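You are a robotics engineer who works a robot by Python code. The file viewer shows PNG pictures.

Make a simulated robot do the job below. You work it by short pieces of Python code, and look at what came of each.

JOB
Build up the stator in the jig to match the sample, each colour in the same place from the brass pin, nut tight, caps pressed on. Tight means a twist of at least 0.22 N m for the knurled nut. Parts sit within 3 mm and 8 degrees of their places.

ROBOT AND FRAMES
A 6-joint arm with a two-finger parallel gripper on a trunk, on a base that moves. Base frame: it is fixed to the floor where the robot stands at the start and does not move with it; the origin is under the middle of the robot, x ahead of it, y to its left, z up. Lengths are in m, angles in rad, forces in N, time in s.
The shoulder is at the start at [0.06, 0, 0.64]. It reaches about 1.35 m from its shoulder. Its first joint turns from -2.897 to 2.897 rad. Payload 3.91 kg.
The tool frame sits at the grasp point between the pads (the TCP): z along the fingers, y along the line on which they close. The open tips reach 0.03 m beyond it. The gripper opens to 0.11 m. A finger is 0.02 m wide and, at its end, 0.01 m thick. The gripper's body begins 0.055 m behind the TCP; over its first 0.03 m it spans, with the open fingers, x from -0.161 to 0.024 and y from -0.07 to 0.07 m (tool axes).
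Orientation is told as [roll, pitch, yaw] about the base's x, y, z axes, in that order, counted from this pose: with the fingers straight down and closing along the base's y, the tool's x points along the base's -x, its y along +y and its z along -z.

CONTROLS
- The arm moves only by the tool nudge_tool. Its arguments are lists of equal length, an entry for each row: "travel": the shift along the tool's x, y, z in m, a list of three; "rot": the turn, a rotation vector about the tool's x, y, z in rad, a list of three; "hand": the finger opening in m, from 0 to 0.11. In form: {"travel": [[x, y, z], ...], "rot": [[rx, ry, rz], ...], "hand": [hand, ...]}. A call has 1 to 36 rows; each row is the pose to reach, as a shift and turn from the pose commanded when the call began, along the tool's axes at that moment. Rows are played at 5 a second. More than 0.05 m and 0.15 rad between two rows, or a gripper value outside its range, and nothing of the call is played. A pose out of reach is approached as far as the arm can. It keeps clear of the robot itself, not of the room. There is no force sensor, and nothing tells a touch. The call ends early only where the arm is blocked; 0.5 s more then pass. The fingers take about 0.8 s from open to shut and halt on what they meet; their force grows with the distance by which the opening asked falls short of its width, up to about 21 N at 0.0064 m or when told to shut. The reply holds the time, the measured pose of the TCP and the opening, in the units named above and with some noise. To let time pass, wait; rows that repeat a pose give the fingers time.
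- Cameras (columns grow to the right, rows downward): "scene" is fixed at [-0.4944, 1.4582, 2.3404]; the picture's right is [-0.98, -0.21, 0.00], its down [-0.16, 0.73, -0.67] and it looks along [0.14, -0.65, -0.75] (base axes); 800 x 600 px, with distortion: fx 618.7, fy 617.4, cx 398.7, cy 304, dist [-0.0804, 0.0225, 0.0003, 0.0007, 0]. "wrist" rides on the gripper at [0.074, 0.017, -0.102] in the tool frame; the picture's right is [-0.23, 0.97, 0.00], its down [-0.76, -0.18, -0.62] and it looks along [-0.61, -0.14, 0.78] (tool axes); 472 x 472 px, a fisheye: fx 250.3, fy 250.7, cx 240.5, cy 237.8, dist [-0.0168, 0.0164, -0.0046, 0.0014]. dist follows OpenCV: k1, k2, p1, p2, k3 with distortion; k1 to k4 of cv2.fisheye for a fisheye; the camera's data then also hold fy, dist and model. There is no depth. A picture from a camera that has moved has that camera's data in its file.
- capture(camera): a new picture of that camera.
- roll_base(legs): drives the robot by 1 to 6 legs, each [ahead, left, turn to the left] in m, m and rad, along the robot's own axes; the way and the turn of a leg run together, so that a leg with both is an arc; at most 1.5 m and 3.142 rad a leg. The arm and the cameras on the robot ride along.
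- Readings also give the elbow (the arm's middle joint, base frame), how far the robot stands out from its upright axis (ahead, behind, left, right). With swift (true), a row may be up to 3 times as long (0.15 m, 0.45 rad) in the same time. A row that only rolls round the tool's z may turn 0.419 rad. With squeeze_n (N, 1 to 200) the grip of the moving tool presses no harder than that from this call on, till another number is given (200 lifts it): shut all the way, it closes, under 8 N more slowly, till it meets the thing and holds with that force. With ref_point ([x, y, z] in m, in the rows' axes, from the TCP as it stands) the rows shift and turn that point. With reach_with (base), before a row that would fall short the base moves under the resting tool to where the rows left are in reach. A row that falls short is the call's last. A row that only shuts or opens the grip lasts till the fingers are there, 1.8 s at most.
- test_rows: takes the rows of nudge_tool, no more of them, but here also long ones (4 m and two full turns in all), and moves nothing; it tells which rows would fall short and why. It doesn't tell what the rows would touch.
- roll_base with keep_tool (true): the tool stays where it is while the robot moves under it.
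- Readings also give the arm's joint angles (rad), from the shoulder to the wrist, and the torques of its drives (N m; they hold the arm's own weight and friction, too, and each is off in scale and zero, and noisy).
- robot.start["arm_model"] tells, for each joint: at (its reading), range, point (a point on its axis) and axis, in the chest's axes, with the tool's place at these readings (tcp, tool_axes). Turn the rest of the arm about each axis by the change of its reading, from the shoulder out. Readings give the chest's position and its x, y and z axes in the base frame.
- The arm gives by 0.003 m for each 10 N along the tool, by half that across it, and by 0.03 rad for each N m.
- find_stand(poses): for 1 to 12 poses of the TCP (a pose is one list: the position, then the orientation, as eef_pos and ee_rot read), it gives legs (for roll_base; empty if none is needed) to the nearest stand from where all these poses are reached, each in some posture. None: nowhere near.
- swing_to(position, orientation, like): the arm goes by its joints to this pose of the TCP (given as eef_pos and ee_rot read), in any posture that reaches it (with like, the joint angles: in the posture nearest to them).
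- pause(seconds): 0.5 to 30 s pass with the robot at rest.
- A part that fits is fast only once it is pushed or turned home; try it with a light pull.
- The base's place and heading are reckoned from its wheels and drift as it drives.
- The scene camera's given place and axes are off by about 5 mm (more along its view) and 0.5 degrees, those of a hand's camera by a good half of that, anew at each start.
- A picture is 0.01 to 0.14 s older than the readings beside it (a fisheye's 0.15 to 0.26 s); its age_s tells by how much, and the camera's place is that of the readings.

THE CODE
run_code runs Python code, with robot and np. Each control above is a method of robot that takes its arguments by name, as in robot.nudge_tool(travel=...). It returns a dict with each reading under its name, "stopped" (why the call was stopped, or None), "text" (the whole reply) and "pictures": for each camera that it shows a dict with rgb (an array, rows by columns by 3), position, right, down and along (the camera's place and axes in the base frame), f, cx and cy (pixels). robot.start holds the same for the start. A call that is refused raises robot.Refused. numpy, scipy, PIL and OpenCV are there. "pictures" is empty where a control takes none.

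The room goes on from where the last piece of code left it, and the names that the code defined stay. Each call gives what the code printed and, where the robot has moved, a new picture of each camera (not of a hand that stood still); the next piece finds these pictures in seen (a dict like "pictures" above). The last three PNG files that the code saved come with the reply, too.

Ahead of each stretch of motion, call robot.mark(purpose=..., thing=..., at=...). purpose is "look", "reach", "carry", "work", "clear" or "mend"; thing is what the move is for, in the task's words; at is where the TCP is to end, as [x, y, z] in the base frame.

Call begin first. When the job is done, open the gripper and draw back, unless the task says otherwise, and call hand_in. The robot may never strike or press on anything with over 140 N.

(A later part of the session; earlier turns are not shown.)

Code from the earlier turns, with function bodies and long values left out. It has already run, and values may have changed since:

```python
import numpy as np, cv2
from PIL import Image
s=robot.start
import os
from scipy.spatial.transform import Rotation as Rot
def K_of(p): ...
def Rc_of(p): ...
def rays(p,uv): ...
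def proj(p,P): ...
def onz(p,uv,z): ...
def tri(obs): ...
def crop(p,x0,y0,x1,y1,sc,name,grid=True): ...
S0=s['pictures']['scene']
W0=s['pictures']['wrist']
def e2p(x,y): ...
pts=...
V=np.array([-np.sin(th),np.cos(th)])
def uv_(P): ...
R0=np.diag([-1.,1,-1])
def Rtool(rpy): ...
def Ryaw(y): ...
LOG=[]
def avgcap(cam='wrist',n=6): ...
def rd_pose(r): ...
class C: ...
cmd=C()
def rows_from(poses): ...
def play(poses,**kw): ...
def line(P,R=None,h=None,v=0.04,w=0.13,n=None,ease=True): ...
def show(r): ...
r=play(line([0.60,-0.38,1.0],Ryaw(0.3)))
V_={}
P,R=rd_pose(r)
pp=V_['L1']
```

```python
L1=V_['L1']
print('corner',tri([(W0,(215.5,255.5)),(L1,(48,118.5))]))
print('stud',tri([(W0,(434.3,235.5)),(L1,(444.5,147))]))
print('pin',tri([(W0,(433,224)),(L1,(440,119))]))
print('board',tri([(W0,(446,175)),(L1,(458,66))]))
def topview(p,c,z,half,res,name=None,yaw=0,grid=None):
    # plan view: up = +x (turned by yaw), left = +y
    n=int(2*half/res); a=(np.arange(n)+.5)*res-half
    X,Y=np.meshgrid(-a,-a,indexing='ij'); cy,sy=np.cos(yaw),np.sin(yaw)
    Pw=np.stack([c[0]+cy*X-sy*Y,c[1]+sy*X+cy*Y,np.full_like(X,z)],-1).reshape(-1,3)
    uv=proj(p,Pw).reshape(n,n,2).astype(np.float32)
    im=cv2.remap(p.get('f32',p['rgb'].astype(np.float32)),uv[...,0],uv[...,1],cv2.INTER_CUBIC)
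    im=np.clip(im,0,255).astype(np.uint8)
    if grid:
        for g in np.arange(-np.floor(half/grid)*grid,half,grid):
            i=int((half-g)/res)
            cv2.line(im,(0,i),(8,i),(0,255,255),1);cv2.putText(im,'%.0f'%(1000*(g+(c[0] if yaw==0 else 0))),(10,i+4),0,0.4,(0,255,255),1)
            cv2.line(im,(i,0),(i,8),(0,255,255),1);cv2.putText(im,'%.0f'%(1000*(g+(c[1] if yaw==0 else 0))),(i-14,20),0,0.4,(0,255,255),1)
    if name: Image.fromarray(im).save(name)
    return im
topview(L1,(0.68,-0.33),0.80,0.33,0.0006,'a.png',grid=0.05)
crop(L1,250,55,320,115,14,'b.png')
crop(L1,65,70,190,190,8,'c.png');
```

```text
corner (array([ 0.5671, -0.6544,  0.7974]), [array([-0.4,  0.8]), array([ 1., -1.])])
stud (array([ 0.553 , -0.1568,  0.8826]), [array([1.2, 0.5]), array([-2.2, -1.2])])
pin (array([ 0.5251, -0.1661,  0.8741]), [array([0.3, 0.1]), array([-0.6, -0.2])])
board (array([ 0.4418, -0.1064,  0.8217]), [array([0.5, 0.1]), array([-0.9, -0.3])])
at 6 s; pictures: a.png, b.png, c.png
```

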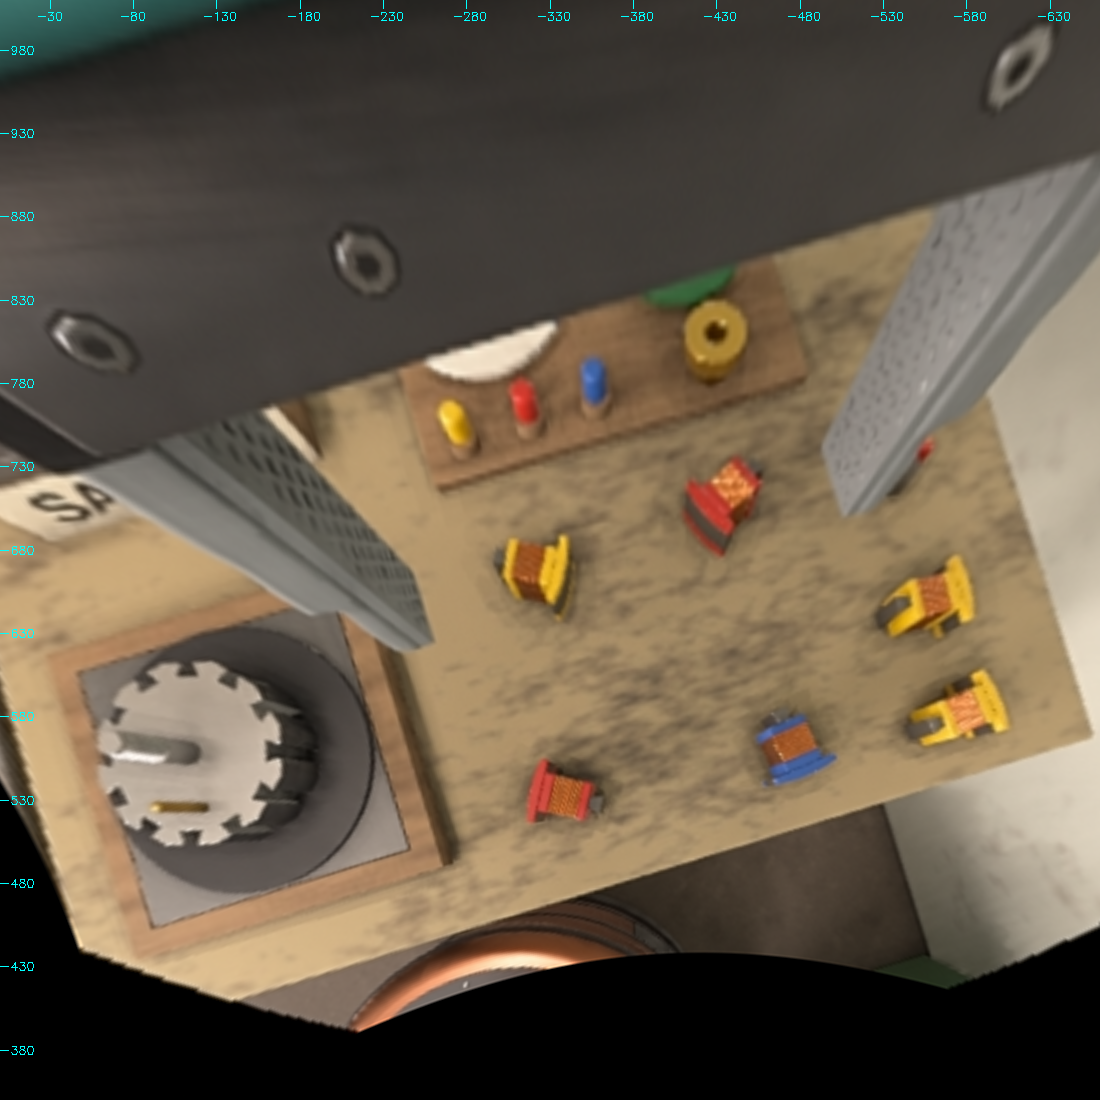

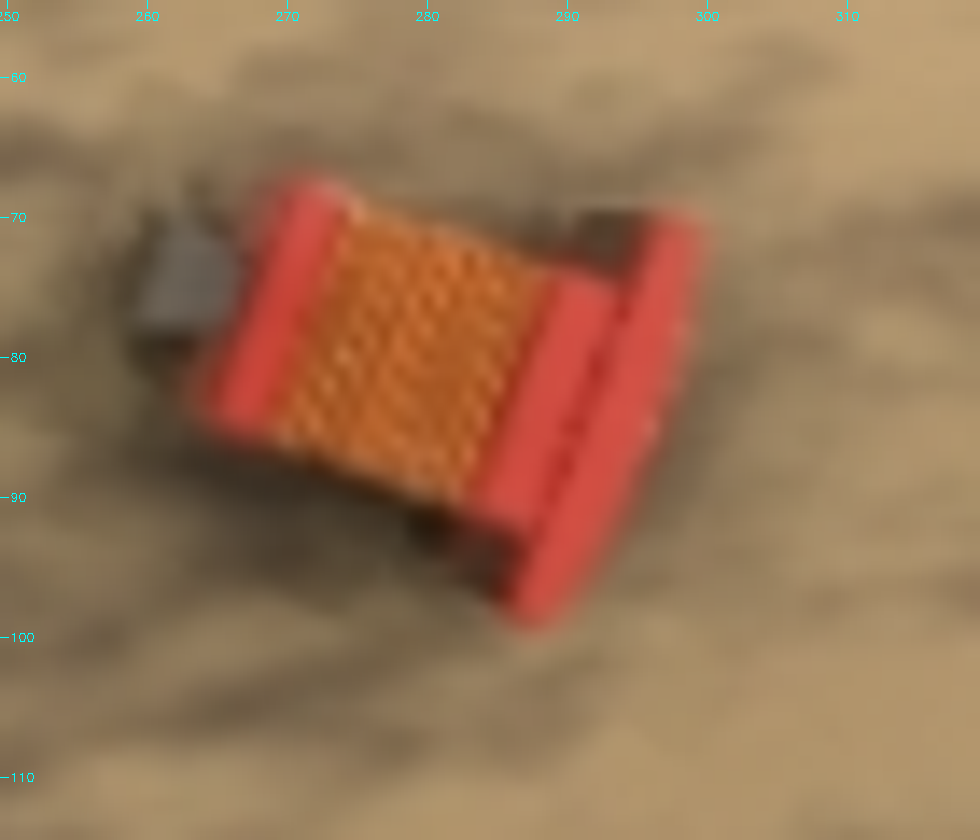

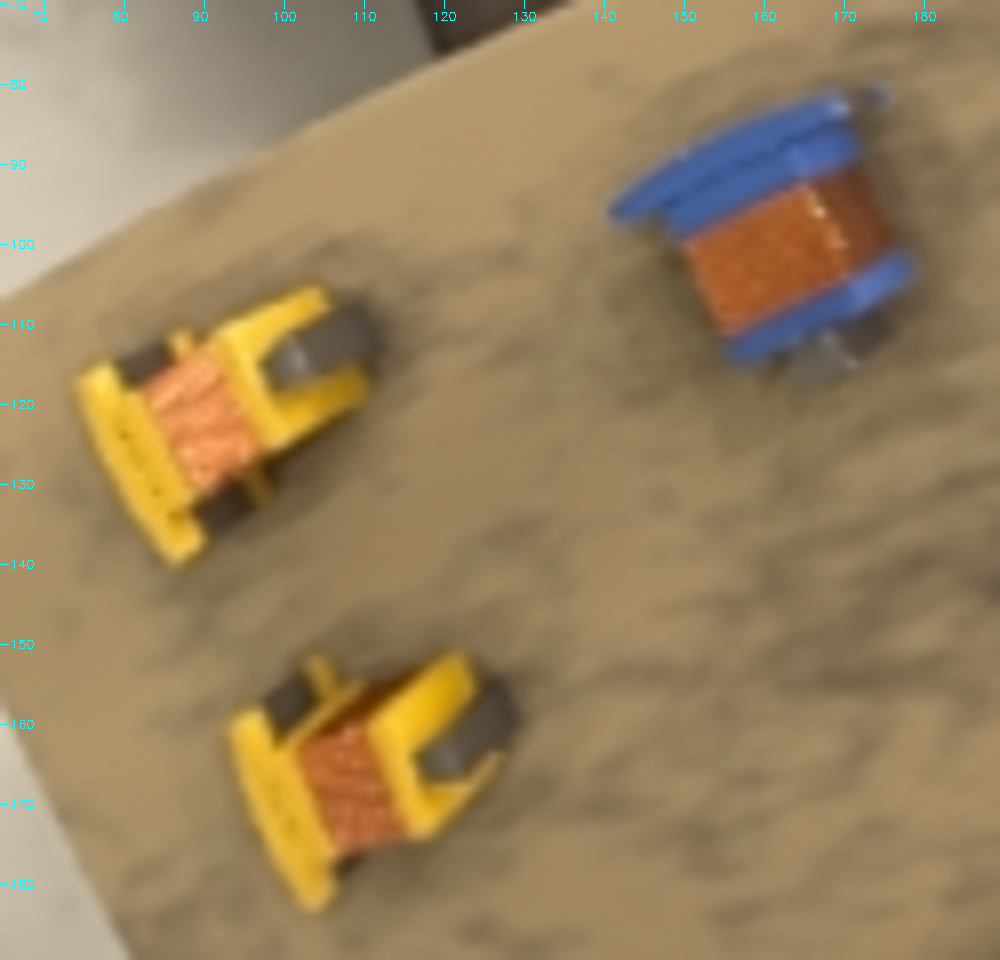

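```python
from scipy.optimize import least_squares
def mod_cam(p,rv,dp):
    q=dict(p);R=Rot.from_rotvec(rv).as_matrix()@Rc_of(p);q['right'],q['down'],q['along']=R.T;q['position']=p['position']+dp;return q
Pk=[onz(L1,(48,118.5),0.80)[0],onz(L1,(281,83),0.83)[0],onz(L1,(163,100),0.83)[0],onz(L1,(201,257),0.84)[0],np.array([0.553,-0.1568,0.8826]),onz(L1,(340,59),0.817)[0],onz(L1,(458,66),0.817)[0]]
uvk=[e2p(1060,100),e2p(916,372),e2p(957,238),e2p(573,233),e2p(737,483),e2p(940,472),e2p(915,695)]
f=lambda x:np.r_[(proj(mod_cam(S0,x[:3],x[3:]),Pk)-uvk).ravel(),x[3:]/0.005]
x=least_squares(f,np.zeros(6)).x;print(x,f(x));SC=mod_cam(S0,x[:3],x[3:]);xs=x
for k,(x_,y_,h) in pts.items(): P=onz(SC,e2p(x_,y_),0.80+h)[0];print(k,P,uv_(P))
P=onz(SC,e2p(255,455),0.91)[0];print('sample nut',P,uv_(P))
for n,px,z in [('tbl NL',(251,240),.8),('tbl edge',(135,246),.8),('tblFL',(134,152),.8),('panel wood top',(103,173),1.0),('panel wood top',(103,173),1.1),('panel wood top',(103,173),1.05),('panel top',(52,58),1.4),('panel top',(52,58),1.45),('panel top',(52,58),1.5),('switch',(116,195),.95)]:
    P=onz(SC,px,z)[0];print(n,P,uv_(P))
P=onz(L1,(450,250),.8)[0];print(P,uv_(P))
```

```text
[ 0.0108 -0.0034 -0.0098  0.0009  0.0002 -0.0007] [-0.1111 -0.2146 -0.5236 -0.0737 -0.6976  0.2161  1.8305 -0.6692 -0.6614  2.241   0.2304 -0.4955 -0.1183 -1.029   0.1763  0.0365 -0.1407]
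tblFR [ 0.5669 -0.6531  0.8   ] [ 0.3442 -0.7933  0.8   ]
tblFL [ 1.1007 -0.4988  0.8   ] [ 0.8998 -0.8067  0.8   ]
tblNR [ 0.3893 -0.0633  0.8   ] [ 0.3522 -0.1774  0.8   ]
jig [ 0.5555 -0.1614  0.85  ] [ 0.4812 -0.321   0.85  ]
sample [ 0.7899 -0.1025  0.89  ] [ 0.7226 -0.3353  0.89  ]
white [ 0.8232 -0.3025  0.82  ] [ 0.6941 -0.536   0.82  ]
green [ 0.8526 -0.4095  0.82  ] [ 0.69  -0.647  0.82 ]
nut [ 0.7849 -0.4278  0.83  ] [ 0.6199 -0.6441  0.83  ]
capB [ 0.7692 -0.37    0.82  ] [ 0.6224 -0.5842  0.82  ]
capR [ 0.7585 -0.3333  0.82  ] [ 0.6232 -0.546   0.82  ]
capY [ 0.7447 -0.2914  0.82  ] [ 0.6226 -0.5018  0.82  ]
Y1 [ 1.027  -0.4613  0.82  ] [ 0.8407 -0.7488  0.82  ]
B1 [ 0.9605 -0.4972  0.82  ] [ 0.7665 -0.763   0.82  ]
B2 [ 0.9512 -0.4022  0.82  ] [ 0.7862 -0.6696  0.82  ]
R1 [ 0.9339 -0.3016  0.82  ] [ 0.8    -0.5685  0.82  ]
R2 [ 0.7317 -0.5322  0.82  ] [ 0.5378 -0.7276  0.82  ]
R3 [ 0.6943 -0.431   0.82  ] [ 0.5325 -0.6198  0.82  ]
Y2 [ 0.6576 -0.3252  0.82  ] [ 0.5294 -0.5079  0.82  ]
Y3 [ 0.638  -0.5459  0.82  ] [ 0.4443 -0.7125  0.82  ]
Y4 [ 0.5757 -0.5604  0.82  ] [ 0.3805 -0.7076  0.82  ]
B3 [ 0.5577 -0.465   0.82  ] [ 0.3921 -0.6112  0.82  ]
R4 [ 0.5327 -0.3372  0.82  ] [ 0.4066 -0.4818  0.82  ]
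B4 [ 0.9321 -0.2202  0.82  ] [ 0.8228 -0.4903  0.82  ]
sample nut [ 0.8037 -0.1133  0.91  ] [ 0.7325 -0.3497  0.91  ]
tbl NL [ 0.3858 -0.0616  0.8   ] [ 0.3494 -0.1748  0.8   ]
tbl edge [0.8006 0.0516 0.8   ] [ 0.7791 -0.1916  0.8   ]
tblFL [ 1.099  -0.4969  0.8   ] [ 0.8987 -0.8044  0.8   ]
panel wood top [ 0.9431 -0.1012  1.    ] [ 0.869  -0.3801  1.    ]
panel wood top [0.8358 0.0152 1.1   ] [ 0.8017 -0.2368  1.1   ]
panel wood top [ 0.8895 -0.043   1.05  ] [ 0.8354 -0.3084  1.05  ]
panel top [ 1.0276 -0.1835  1.4   ] [ 0.9249 -0.484   1.4   ]
panel top [ 0.9467 -0.0961  1.45  ] [ 0.874  -0.3763  1.45  ]
panel top [ 0.8658 -0.0088  1.5   ] [ 0.823  -0.2687  1.5   ]
switch [ 0.8776 -0.0468  0.95  ] [ 0.8229 -0.3085  0.95  ]
[0.7661 0.0919 0.8   ] [ 0.7583 -0.1428  0.8   ]
at 6 s; pictures: none, as the robot has not moved
```

```python
def look(name,n=6):
    p=avgcap(n=n);p['rd']=LOG[-1];p['cP'],p['cR'],p['h']=cmd.P.copy(),cmd.R.copy(),cmd.h;V_[name]=p
    P,R=rd_pose(LOG[-1]);print(name,'cam-in-read',R.T@(p['position']-P),'cam-in-cmd',cmd.R.T@(p['position']-cmd.P),(cmd.R.T@Rc_of(p))[:,2],(cmd.R.T@Rc_of(p))[:,0]);return p
V_['L1']['cP'],V_['L1']['cR'],V_['L1']['h']=cmd.P.copy(),cmd.R.copy(),cmd.h
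robot.mark(purpose='look',thing='jig and its brass pin',at=[0.60,-0.165,0.945])
r=play(line([0.60,-0.165,0.945],Ryaw(0.3)));show(r);L2=look('L2')
robot.mark(purpose='look',thing='sample',at=[0.825,-0.125,0.975])
r=play(line([0.825,-0.125,0.975],Ryaw(0.3)));show(r);L3=look('L3')
crop(L2,120,20,360,250,4,'a.png');crop(L3,120,20,360,250,4,'b.png');
```

```text
t 7.8 P [0.5984, -0.1635, 0.9449] rot [-0.001, 0.0, 0.3] open 0.1101 stop None dP(mm) [-1.6  1.5 -0.1]
  q [-0.131, -0.204, 0.0, 2.002, -0.002, 1.342, -0.166] tau [0.5, -10.51, -1.76, -20.28, 0.31, -0.27, -0.09]
L2 cam-in-read [ 0.0733  0.0158 -0.1029] cam-in-cmd [ 0.0744  0.0178 -0.1028] [-0.6067 -0.1413  0.7822] [-0.2263  0.9741  0.0005]
t 9.7 P [0.8235, -0.1224, 0.9749] rot [0.002, 0.0, 0.3] open 0.1101 stop None dP(mm) [-1.5  2.6 -0.1]
  q [-0.147, 0.169, 0.0, 1.545, 0.002, 1.422, -0.15] tau [-0.06, -32.4, -2.01, -22.06, 0.35, -0.35, -0.18]
L3 cam-in-read [ 0.0738  0.016  -0.1031] cam-in-cmd [ 0.0745  0.0187 -0.103 ] [-0.6073 -0.1396  0.7821] [-0.2269  0.9739 -0.0024]
at 10 s; pictures: scene, wrist, a.png, b.png
```

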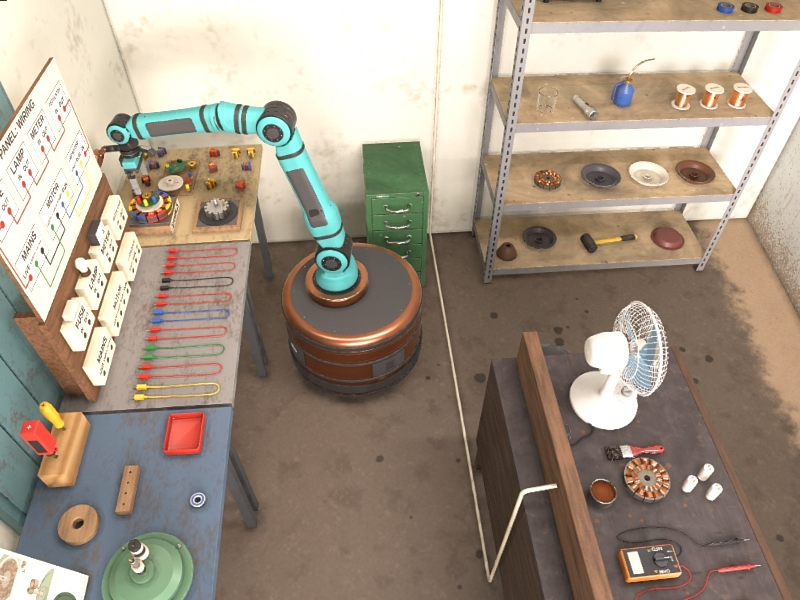

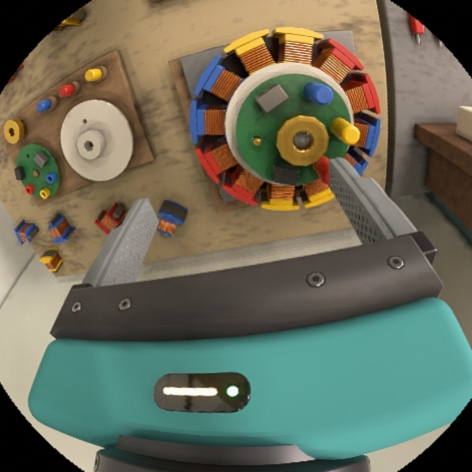

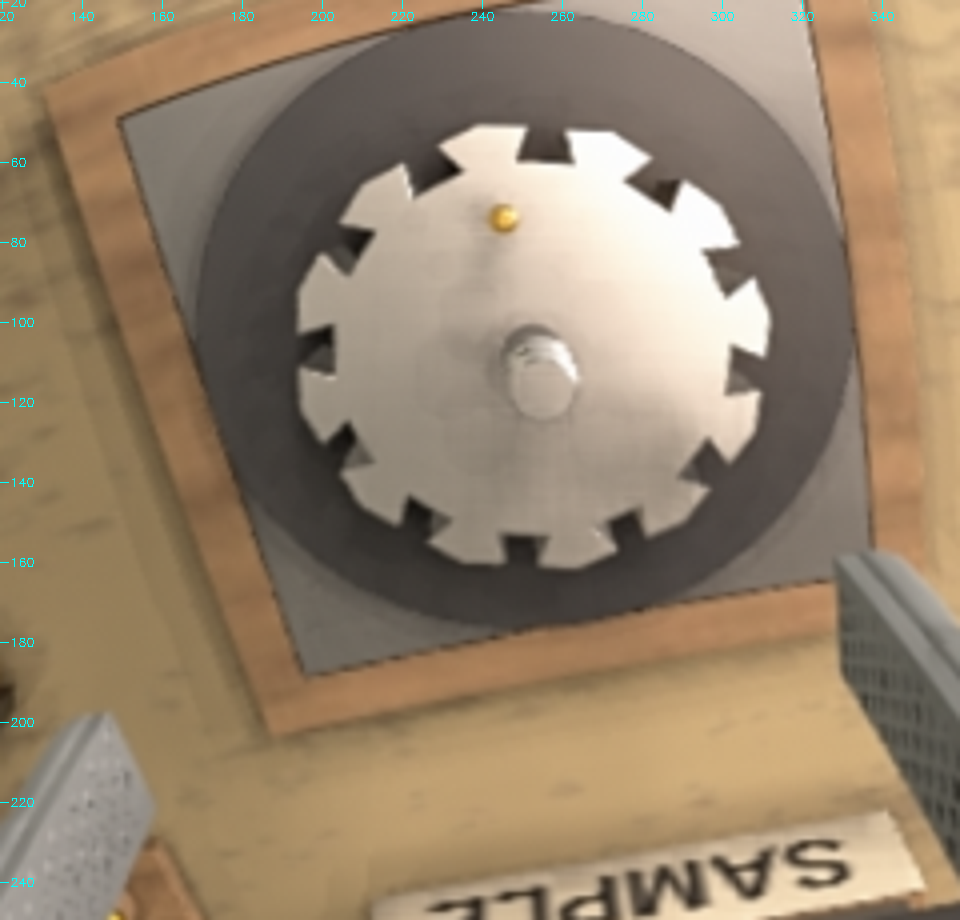

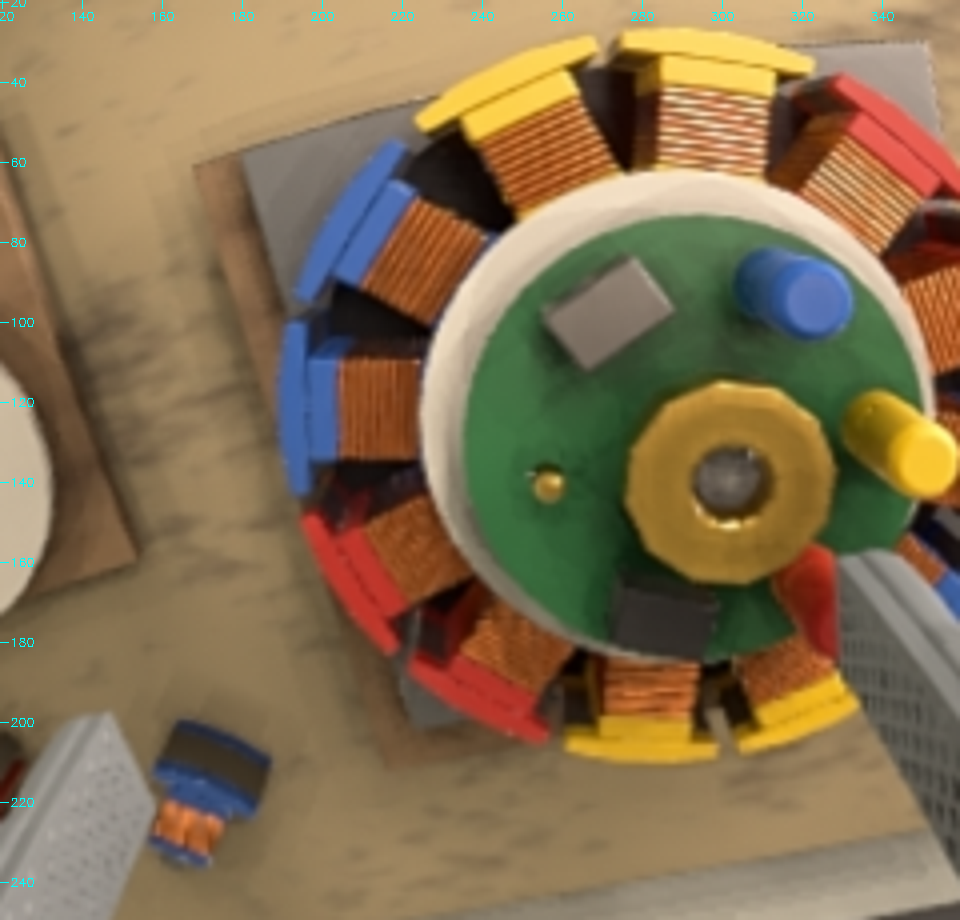

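```python
print('stud',tri([(L2,(255,115.5)),(L1,(444.5,147))]))
print('pin',tri([(L2,(245.3,73.5)),(L1,(440,119))]))
print('board',tri([(L2,(130.5,41)),(L1,(339.5,59))]))
print('plate',tri([(L2,(149,49)),(L1,(357.5,70.3))]))
print('capY',tri([(L3,(93,75)),(L1,(300.5,238.5))]))
print('nut',tri([(L3,(10,131)),(L1,(201,257))]))
print('sample nut',tri([(L3,(302,140)),(SC,e2p(255,455))]))
topview(L2,(0.555,-0.157),0.85,0.1,0.0002,'a.png',grid=0.02)
topview(L3,(0.80,-0.11),0.88,0.1,0.0002,'b.png',grid=0.02)
topview(L3,(0.88,-0.33),0.82,0.2,0.0004,'c.png',grid=0.05);
```

```text
stud (array([ 0.5525, -0.1589,  0.8887]), [array([-0. ,  0.1]), array([ 0. , -0.1])])
pin (array([ 0.5255, -0.1668,  0.876 ]), [array([ 0. , -0.6]), array([-0.1,  0.3])])
board (array([ 0.4922, -0.2737,  0.8081]), [array([0. , 0.8]), array([ 0.1, -0.6])])
plate (array([ 0.502 , -0.2524,  0.8154]), [array([-0. , -0.5]), array([-0.1,  0.4])])
capY (array([ 0.7427, -0.2817,  0.8238]), [array([ 1.2, -1.6]), array([-1. ,  1.1])])
nut (array([ 0.7864, -0.4263,  0.8284]), [array([ 1.3, -1.9]), array([-1. ,  1.7])])
sample nut (array([ 0.7854, -0.0893,  0.9317]), [array([-0.7, -1.9]), array([-0.4, -0. ])])
at 10 s; pictures: a.png, b.png, c.png
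```

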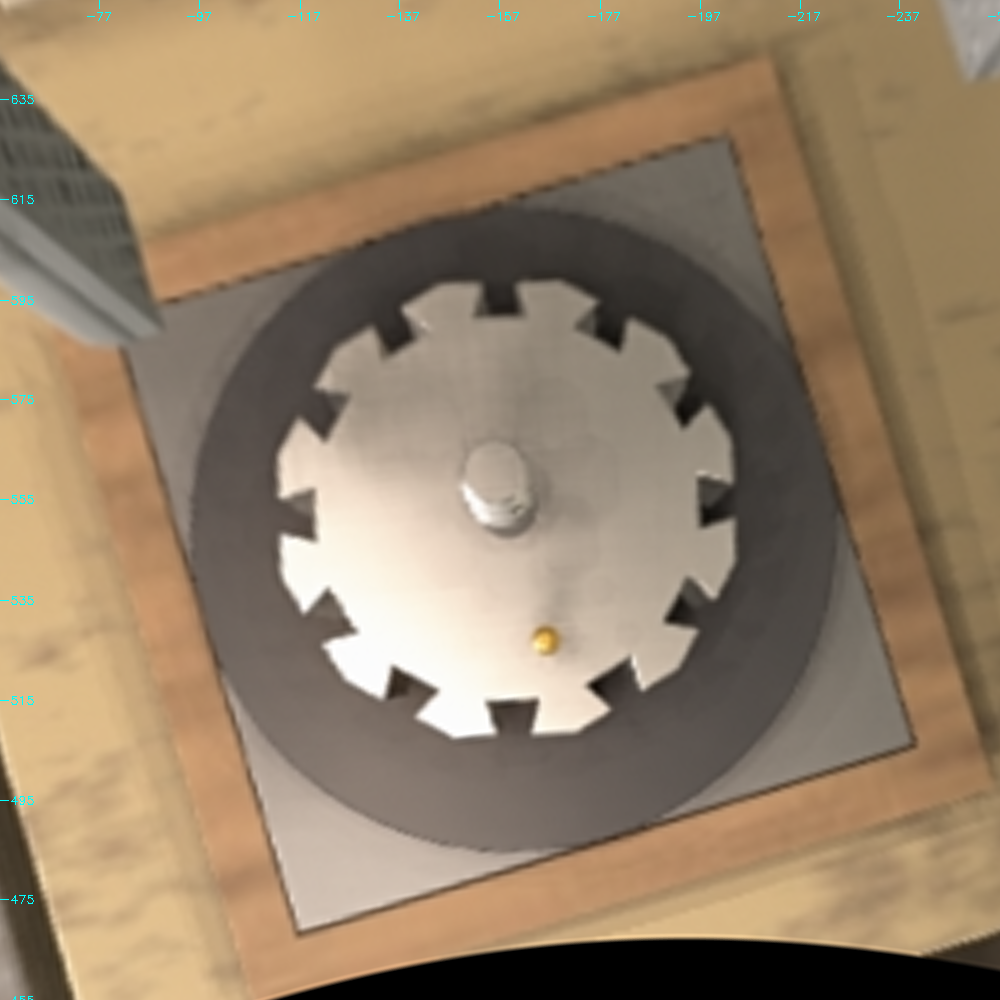

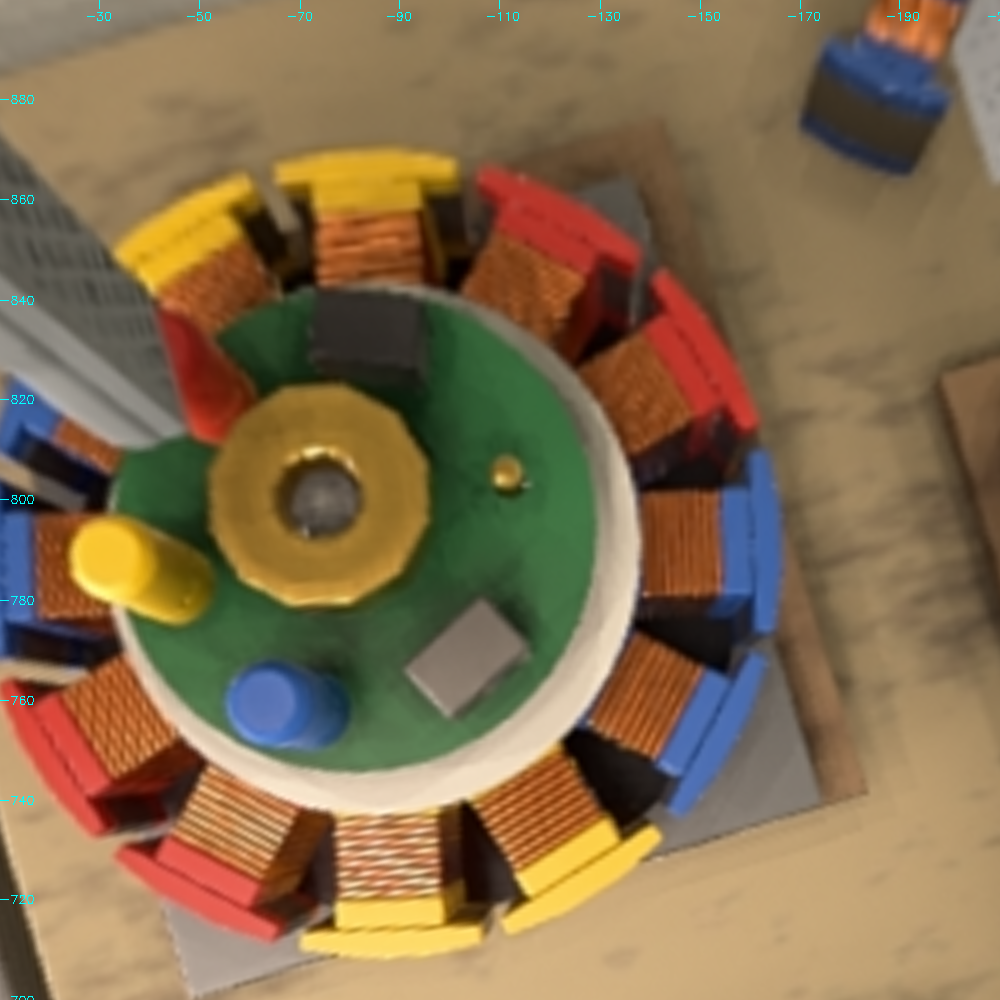

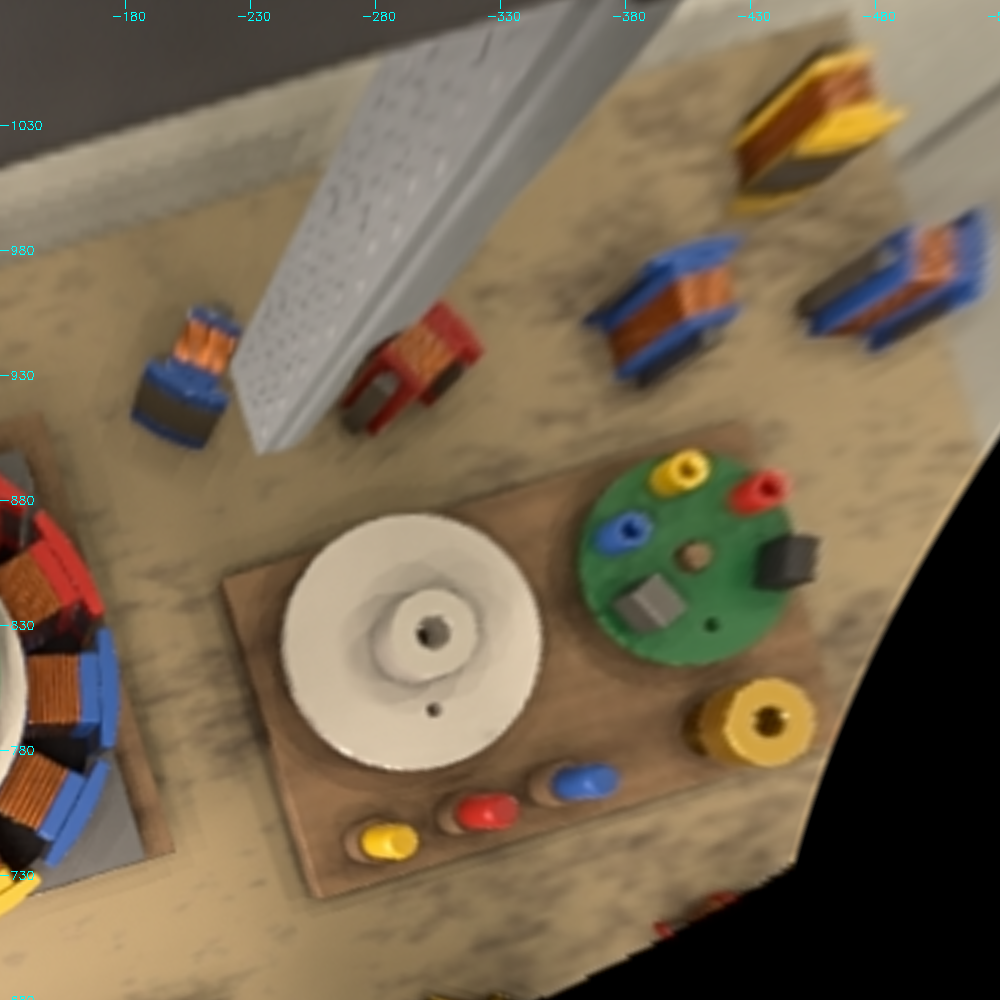

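```python
S3=avgcap('scene');S3c=mod_cam(S3,xs[:3],xs[3:])
crop(S3,80,100,200,240,8,'a.png')
for px in [(300,243),(350,241),(470,236)]: P=onz(SC,px,0)[0];print('side wall',uv_(P))
for px in [(143,103),(200,180),(240,240)]: P=onz(W0,px,0)[0];print('side wall w',uv_(P))
for px in [(117,40),(135,97),(151,147)]:
    d=rays(SC,px)[0];o=SC['position']
    for vw in (-1.0,-1.03):
        t=(vw-o[:2]@V)/(d[:2]@V);print(vw,uv_(o+t*d))
# box outline points in tool frame for assumed tool y
def tool_on_y(cam,px,P,R,y):
    o=R.T@(cam['position']-P);d=R.T@rays(cam,px)[0];t=(y-o[1])/d[1];return o+t*d
P0,R00=rd_pose(s)
for px in [(271,86),(263.5,80.5),(278,83),(270.5,68),(327,82),(331.5,77.5)]:
    print(px,[tool_on_y(SC,px,P0,R00,y) for y in (-0.025,0,0.025)])
crop(L3,0,0,472,472,2,'b.png');
```

```text
side wall [ 0.2737 -1.0102  0.    ]
side wall [-0.0029 -0.9962  0.    ]
side wall [-0.6706 -0.9663  0.    ]
side wall w [-0.0954 -1.022   0.    ]
side wall w [ 0.4192 -1.0255  0.    ]
side wall w [ 0.8846 -1.0517  0.    ]
-1.0 [ 0.8792 -1.      1.2143]
-1.03 [ 0.8899 -1.03    1.201 ]
-1.0 [ 0.8846 -1.      0.953 ]
-1.03 [ 0.8955 -1.03    0.9366]
-1.0 [ 0.89   -1.      0.6915]
-1.03 [ 0.9009 -1.03    0.672 ]
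(271, 86) [array([-0.1508, -0.025 , -0.0318]), array([-0.1393,  0.    , -0.0466]), array([-0.1278,  0.025 , -0.0614])]
(263.5, 80.5) [array([-0.1777, -0.025 , -0.0522]), array([-0.1658,  0.    , -0.0668]), array([-0.154 ,  0.025 , -0.0813])]
(278, 83) [array([-0.1203, -0.025 , -0.0472]), array([-0.1091,  0.    , -0.0618]), array([-0.098 ,  0.025 , -0.0765])]
(270.5, 68) [array([-0.1408, -0.025 , -0.1065]), array([-0.1294,  0.    , -0.1204]), array([-0.118 ,  0.025 , -0.1343])]
(327, 82) [array([ 0.0748, -0.025 , -0.0701]), array([ 0.0835,  0.    , -0.0844]), array([ 0.0922,  0.025 , -0.0988])]
(331.5, 77.5) [array([ 0.0938, -0.025 , -0.0901]), array([ 0.1023,  0.    , -0.1042]), array([ 0.1108,  0.025 , -0.1183])]
at 10 s; pictures: a.png, b.png
```

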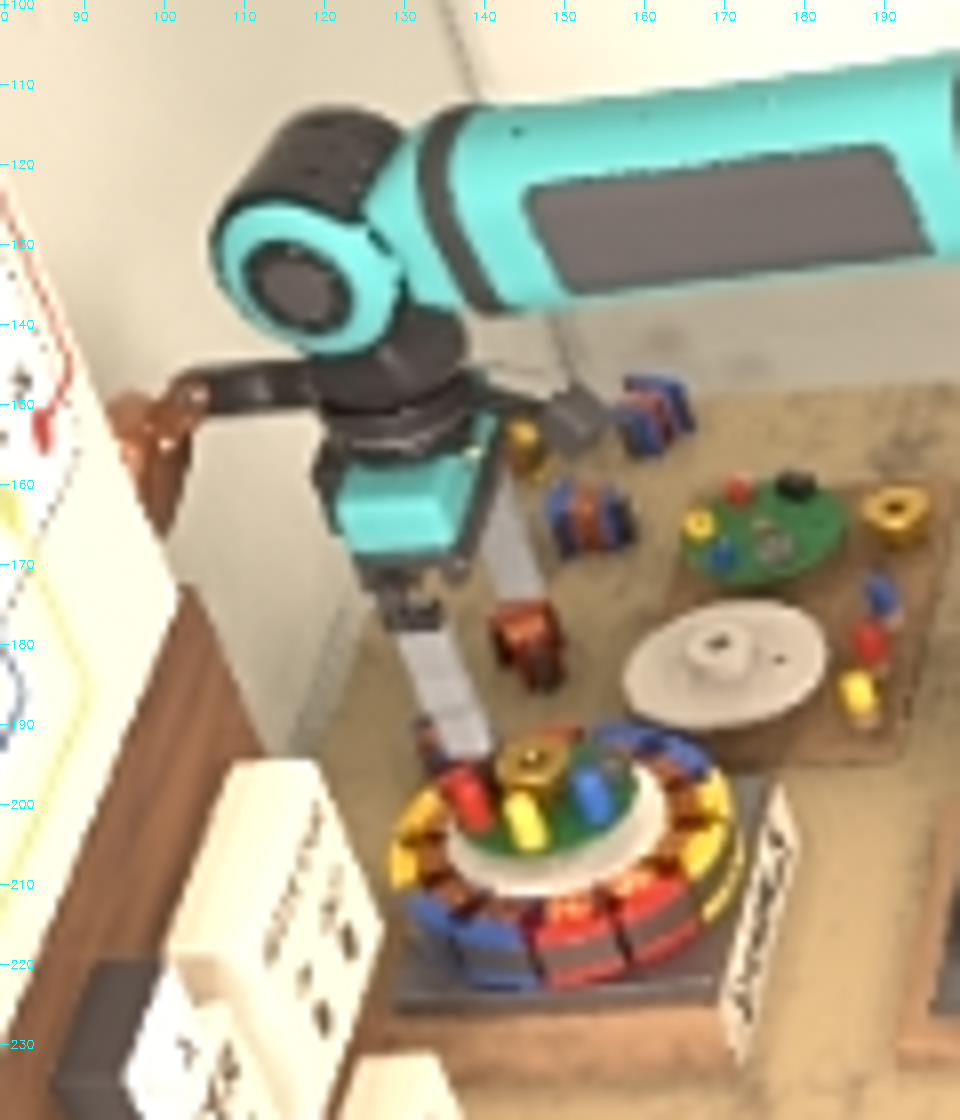

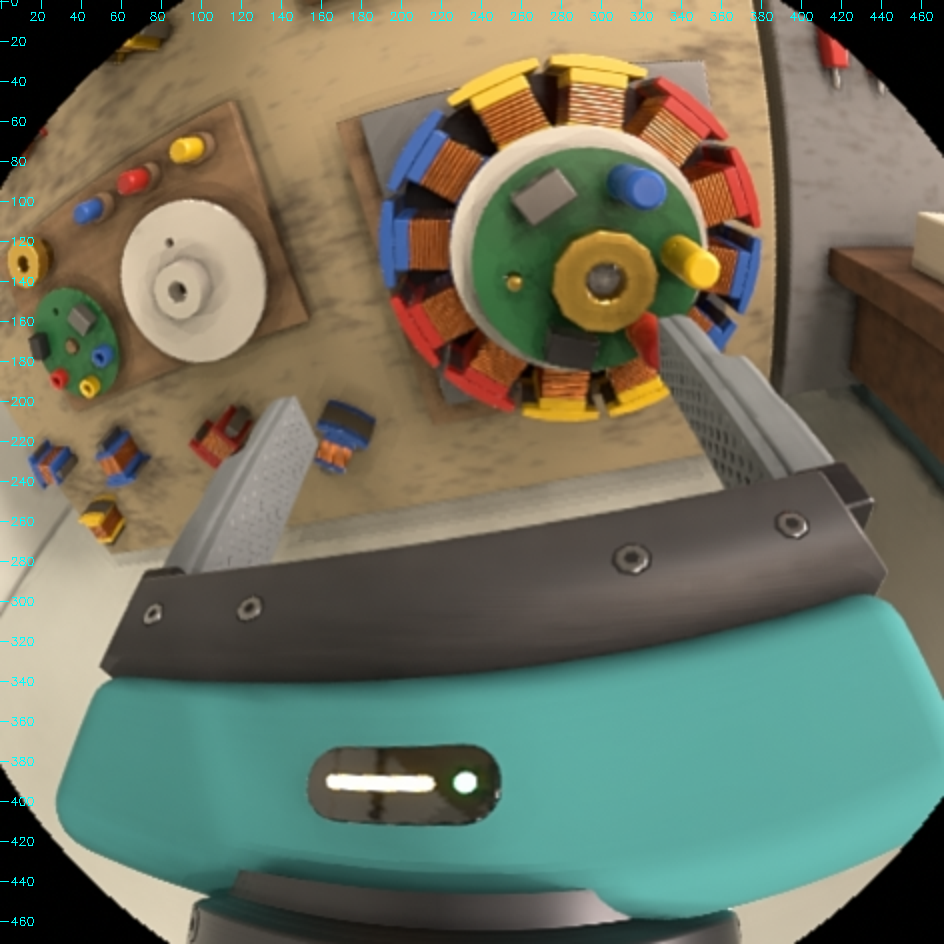

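```python
for px in [(57,274),(150,264),(250,250),(350,228)]: P=onz(L3,px,0.80)[0];print('tbl back',uv_(P))
for px in [(392,197),(410,196),(422,194)]: P=onz(L3,px,0.0)[0];print('floor/wall',uv_(P))
for px in [(0,308),(34,256)]:
    d=rays(L3,px)[0];o=L3['position'];print([uv_(o+d*(vw-o[:2]@V)/(d[:2]@V)) for vw in (-1.0,-1.03)])
crop(L3,340,150,472,290,7,'a.png');crop(L3,0,200,160,330,6,'b.png')
for px in [(280,222),(279,255)]: print(uv_(onz(seen_prev['wrist'] if 'seen_prev' in globals() else W0,px,0)[0]))
print(os.listdir('pics'))
```

```text
tbl back [ 0.8946 -0.7895  0.8   ]
tbl back [ 0.909  -0.5556  0.8   ]
tbl back [ 0.9161 -0.3906  0.8   ]
tbl back [ 0.9103 -0.2375  0.8   ]
floor/wall [1.4262 0.3429 0.    ]
floor/wall [1.4405 0.4739 0.    ]
floor/wall [1.441  0.5667 0.    ]
[array([ 0.9024, -1.    ,  0.8809]), array([ 0.9128, -1.03  ,  0.8718])]
[array([ 0.9013, -1.    ,  0.6924]), array([ 0.9118, -1.03  ,  0.6746])]
[ 0.8878 -0.7757  0.    ]
[ 1.1265 -0.8943  0.    ]
['001_scene.png', '015_scene.json', '029_wrist.png', '034_wrist.json', '007_wrist.png', '032_wrist.json', '033_wrist.json', '005_wrist.json', '020_wrist.png', '023_scene.png', '000_scene.png', '042_scene.png', '013_scene.png', '036_wrist.png', '044_scene.json', '039_scene.png', '037_wrist.json', '033_wrist.png', '034_wrist.png', '043_scene.json', '010_wrist.png', '038_wrist.json', '004_wrist.json', '041_scene.json', '009_wrist.png', '007_wrist.json', '021_wrist.json', '000_wrist.json', '000_scene.json', '004_wrist.png', '018_wrist.json', '005_wrist.png', '001_wrist.json', '029_wrist.json', '039_scene.json', '025_wrist.json', '041_scene.png', '032_wrist.png', '027_wrist.json', '001_wrist.png', '013_scene.json', '008_wrist.png', '013_wrist.png', '037_wrist.png', '017_wrist.json', '044_scene.png', '003_scene.json',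 '022_wrist.json', '003_scene.png', '000_wrist.png', '019_wrist.png', '035_wrist.json', '036_wrist.json', '015_scene.png', '006_wrist.png', '040_scene.json', '025_wrist.png', '038_wrist.png', '009_wrist.json', '023_wrist.json', '038_scene.png', '027_wrist.png', '023_scene.json', '023_wrist.png', '008_wrist.json', '006_wrist.json', '030_wrist.json', '020_wrist.json', '026_wrist.json', '003_wrist.png', '042_scene.json', '026_wrist.png', '003_wrist.json', '015_wrist.json', '022_wrist.png', '028_wrist.json', '021_wrist.png', '019_wrist.json', '028_wrist.png', '017_wrist.png', '015_wrist.png', '038_scene.json', '030_wrist.png', '040_scene.png', '018_wrist.png', '011_wrist.png', '010_wrist.json', '001_scene.json', '011_wrist.json', '013_wrist.json', '043_scene.png', '035_wrist.png']
at 10 s; pictures: a.png, b.png
```

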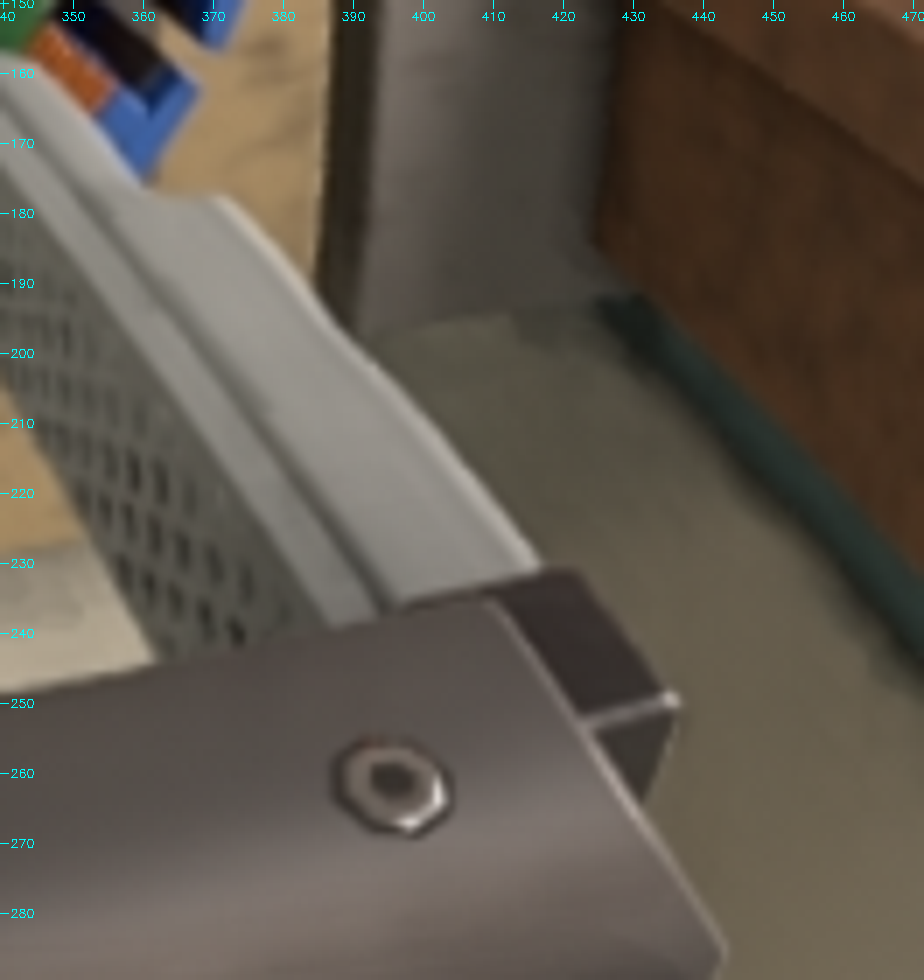

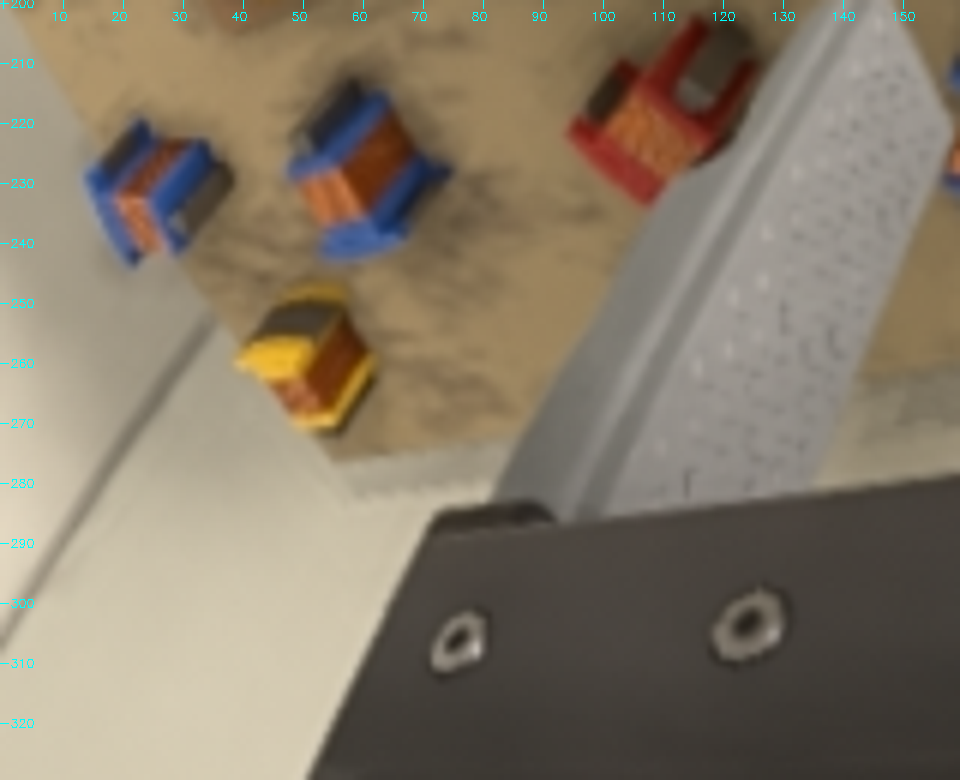

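```python
# nominal mount from averaged data
ms=[];ts=[]
for p in (L1,L2,L3):
    P,R=rd_pose(p['rd']);ms.append(R.T@Rc_of(p));ts.append(R.T@(p['position']-P))
for rr,pp in [(s,W0)]:
    P,R=rd_pose(rr);ms.append(R.T@Rc_of(pp));ts.append(R.T@(pp['position']-P))
Rtc=Rot.from_matrix(ms).mean().as_matrix();ttc=np.mean(ts,0);print(ttc,Rtc.T)
# mask of the gripper in the wrist picture (open)
gm=np.ones((472,472),np.uint8)
cv2.fillPoly(gm,[np.array([(0,472),(0,330),(45,330),(66,280),(80,278),(105,228),(135,194),(152,194),(163,222),(145,272),(360,238),(325,190),(325,152),(347,152),(375,172),(422,226),(445,245),(472,290),(472,472)])],0)
yy,xx=np.mgrid[:472,:472];gm[np.hypot(xx-240.5,yy-237.8)>262]=0
def plane_img(p,z,x0,x1,y0,y1,res,mask=None):
    xs_=np.arange(x0,x1,res);ys_=np.arange(y0,y1,res);X,Y=np.meshgrid(xs_,ys_,indexing='ij')
    uv=proj(p,np.stack([X,Y,np.full_like(X,z)],-1).reshape(-1,3)).reshape(X.shape+(2,)).astype(np.float32)
    im=cv2.remap(p['f32'],uv[...,0],uv[...,1],cv2.INTER_CUBIC)
    m=cv2.remap(gm if mask is None else mask,uv[...,0],uv[...,1],cv2.INTER_NEAREST)
    return im,m,xs_,ys_
def tablemask(im):
    r_,g_,b_=[im[...,i]+1 for i in range(3)]
    m=(g_/r_>0.78)&(g_/r_<0.92)&(b_/r_>0.48)&(b_/r_<0.74)&(r_>75)
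    return cv2.erode(m.astype(np.uint8),np.ones((5,5)))
def match_plane(pa,pb,z=0.80,res=0.001,w=18,srch=8,step=14,box=(0.38,1.1,-0.66,0.05),ma=None,mb=None):
    A,mA,xs_,ys_=plane_img(pa,z,*box,res,ma);B,mB,_,_=plane_img(pb,z,*box,res,mb)
    mA=mA*tablemask(A);mB=mB*tablemask(B)
    def hp(I):
        g=np.log(I.mean(2).clip(1));return (cv2.GaussianBlur(g,(0,0),1.2)-cv2.GaussianBlur(g,(0,0),6)).astype(np.float32)
    a,b=hp(A),hp(B);out=[]
    for i in range(w+srch,a.shape[0]-w-srch,step):
        for j in range(w+srch,a.shape[1]-w-srch,step):
            if mA[i-w:i+w+1,j-w:j+w+1].mean()<0.995 or mB[i-w-3:i+w+4,j-w-3:j+w+4].mean()<0.995: continue
            T=a[i-w:i+w+1,j-w:j+w+1]
            if T.std()<0.012: continue
            c=cv2.matchTemplate(b[i-w-srch:i+w+srch+1,j-w-srch:j+w+srch+1],T,cv2.TM_CCOEFF_NORMED)
            ii,jj=np.unravel_index(c.argmax(),c.shape)
            if c.max()<0.75 or min(ii,jj)==0 or max(ii,jj)==2*srch: continue
            cc=c[ii-1:ii+2,jj-1:jj+2];g=np.array([(cc[2,1]-cc[0,1])/2,(cc[1,2]-cc[1,0])/2]);H=np.array([[cc[2,1]+cc[0,1]-2*cc[1,1],(cc[2,2]+cc[0,0]-cc[0,2]-cc[2,0])/4],[0,cc[1,2]+cc[1,0]-2*cc[1,1]]]);H[1,0]=H[0,1]
            d=-np.linalg.solve(H,g)
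            if np.abs(d).max()>1: continue
            Pa=np.array([xs_[i],ys_[j],z]);Pb=Pa+np.r_[(np.array([ii,jj])-srch+d)*res,0]
            out.append(np.r_[proj(pa,Pa)[0],proj(pb,Pb)[0],Pa[:2],(Pb-Pa)[:2]*1000,c.max()])
    return np.array(out).reshape(-1,9)
MM={}
for a,b in [('L1','L2'),('L1','L3'),('L2','L3')]:
    m=match_plane(V_[a],V_[b]);MM[a,b]=m;print(a,b,len(m));
    if len(m):print(m[::max(1,len(m)//10),4:])
```

```text
[ 0.0736  0.0161 -0.103 ] [[-0.2263  0.9741 -0.0001]
 [-0.7621 -0.1771 -0.6228]
 [-0.6066 -0.1409  0.7824]]
L1 L2 62
[[ 0.546  -0.41    0.6983  4.739   0.9732]
 [ 0.574  -0.382   0.3519  4.5395  0.9824]
 [ 0.588  -0.382   0.2249  4.7432  0.9908]
 [ 0.588  -0.298   0.5279  3.4644  0.9695]
 [ 0.602  -0.382   0.1511  4.83    0.9926]
 [ 0.602  -0.298   0.452   3.5552  0.9663]
 [ 0.616  -0.41   -0.0134  5.1739  0.9864]
 [ 0.63   -0.48   -0.3578  6.4503  0.9746]
 [ 0.63   -0.396  -0.177   5.1624  0.9851]
 [ 0.644  -0.438  -0.4522  5.8115  0.9665]
 [ 0.658  -0.466  -0.6992  6.4011  0.9625]]
L1 L3 0
L2 L3 1
[[ 0.7    -0.228   5.803  -3.5242  0.8077]]
at 10 s; pictures: none, as the robot has not moved
```

```python
cal=C();cal.rv=np.zeros(3);cal.dt=np.zeros(3);cal.zt=0.795
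def tool_of(p):
    R=Rc_of(p)@Rtc.T;return p['position']-R@ttc,R
def cc_(p,rv=None,dt=None,d6=None):
    # calibrated copy of a wrist picture
    p=p.get('raw',p)
    rv=cal.rv if rv is None else rv;dt=cal.dt if dt is None else dt
    P,R=tool_of(p);q=dict(p);q['raw']=p
    if d6 is not None: P=P+d6[:3];R=Rot.from_rotvec(d6[3:]).as_matrix()@R
    Rn=R@Rot.from_rotvec(rv).as_matrix()@Rtc;q['right'],q['down'],q['along']=Rn.T;q['position']=P+R@(ttc+dt);q['tP'],q['tR']=P,R;return q
for a,b in [('L1','L2'),('L1','L3'),('L2','L3')]:
    m=match_plane(V_[a],V_[b],z=0.794,w=12,step=8);MM[a,b]=m;print(a,b,len(m))
def fit_plane(MM,free_dt=False):
    def f(x):
        out=[]
        for (a,b),m in MM.items():
            if len(m)==0: continue
            A=cc_(V_[a],x[:3],x[4:7]);B=cc_(V_[b],x[:3],x[4:7])
            out.append(((onz(A,m[:,:2],x[3])-onz(B,m[:,2:4],x[3]))[:,:2]*1000/0.3).ravel()*min(1,np.sqrt(30/len(m))))
        return np.r_[np.concatenate(out),x[:3]/0.005,x[4:7]/0.003]
    o=least_squares(f,np.r_[cal.rv,cal.zt,cal.dt],loss='soft_l1',x_scale=0.001);return o
o=fit_plane(MM);print(o.x,np.sqrt(np.mean(o.fun**2))*.3,np.sqrt(np.diag(np.linalg.inv(o.jac.T@o.jac))))
for (a,b),m in MM.items():
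    if len(m):
        d=(onz(cc_(V_[a],o.x[:3]),m[:,:2],o.x[3])-onz(cc_(V_[b],o.x[:3]),m[:,2:4],o.x[3]))*1000;print(a,b,d.mean(0),d.std(0))
```

```text
L1 L2 330
L1 L3 6
L2 L3 8
[ 0.0098 -0.0067  0.0031  0.7953  0.0004 -0.001   0.0008] 0.5575427997446205 [0.0005 0.0016 0.0005 0.0032 0.003  0.0032 0.0032]
L1 L2 [0.1904 0.7994 0.    ] [0.1673 0.2558 0.    ]
L1 L3 [-0.2367  4.7186  0.    ] [0.1223 1.3999 0.    ]
L2 L3 [-0.3428  3.345   0.    ] [0.4849 0.8329 0.    ]
at 10 s; pictures: none, as the robot has not moved
```

```python
print(MM['L1','L3']);print(MM['L2','L3'])
ims=[topview(V_[k],(0.70,-0.28),0.795,0.16,0.0006,grid=0.04) for k in ('L1','L2','L3')]
Image.fromarray(np.hstack(ims)).save('a.png')
```

```text
[[303.2941 201.6538 101.8958  35.7729   0.696   -0.28     0.9979  -7.4661   0.8659]
 [318.618  203.0936 122.0451  31.5622   0.696   -0.256    0.6751  -5.5246   0.8674]
 [269.4308 208.5075  69.94    56.2824   0.712   -0.328    1.1961  -6.2033   0.9314]
 [274.8316 208.8925  74.961   55.125    0.712   -0.32     1.4242  -6.4074   0.9034]
 [325.8037 213.0322 136.7318  42.4816   0.712   -0.24     0.7682  -3.4505   0.7622]
 [257.9085 212.4037  60.2493  65.1312   0.72    -0.344    1.2463  -6.5307   0.8794]]
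[[174.4539 215.5309 135.9132  29.0529   0.696   -0.24     0.3278  -4.7021   0.909 ]
 [186.958  216.1195 149.6197  27.2473   0.696   -0.224    0.3356  -4.732    0.8929]
 [193.3017 216.4308 156.4835  26.5566   0.696   -0.216    0.4232  -4.9418   0.8083]
 [174.9642 220.8149 135.7354  35.6432   0.704   -0.24     0.3262  -4.7542   0.8592]
 [175.4789 225.9502 137.4421  42.04     0.712   -0.24     0.35    -2.6067   0.8066]
 [181.9586 231.2661 143.4226  48.319    0.72    -0.232    0.7776  -3.431    0.8024]
 [177.0367 240.4847 135.432   63.0959   0.736   -0.24     1.3088  -5.0417   0.7681]
 [184.1429 254.1346 142.5998  83.609    0.76    -0.232    2.6751  -4.7897   0.8197]]
at 10 s; pictures: a.png
```

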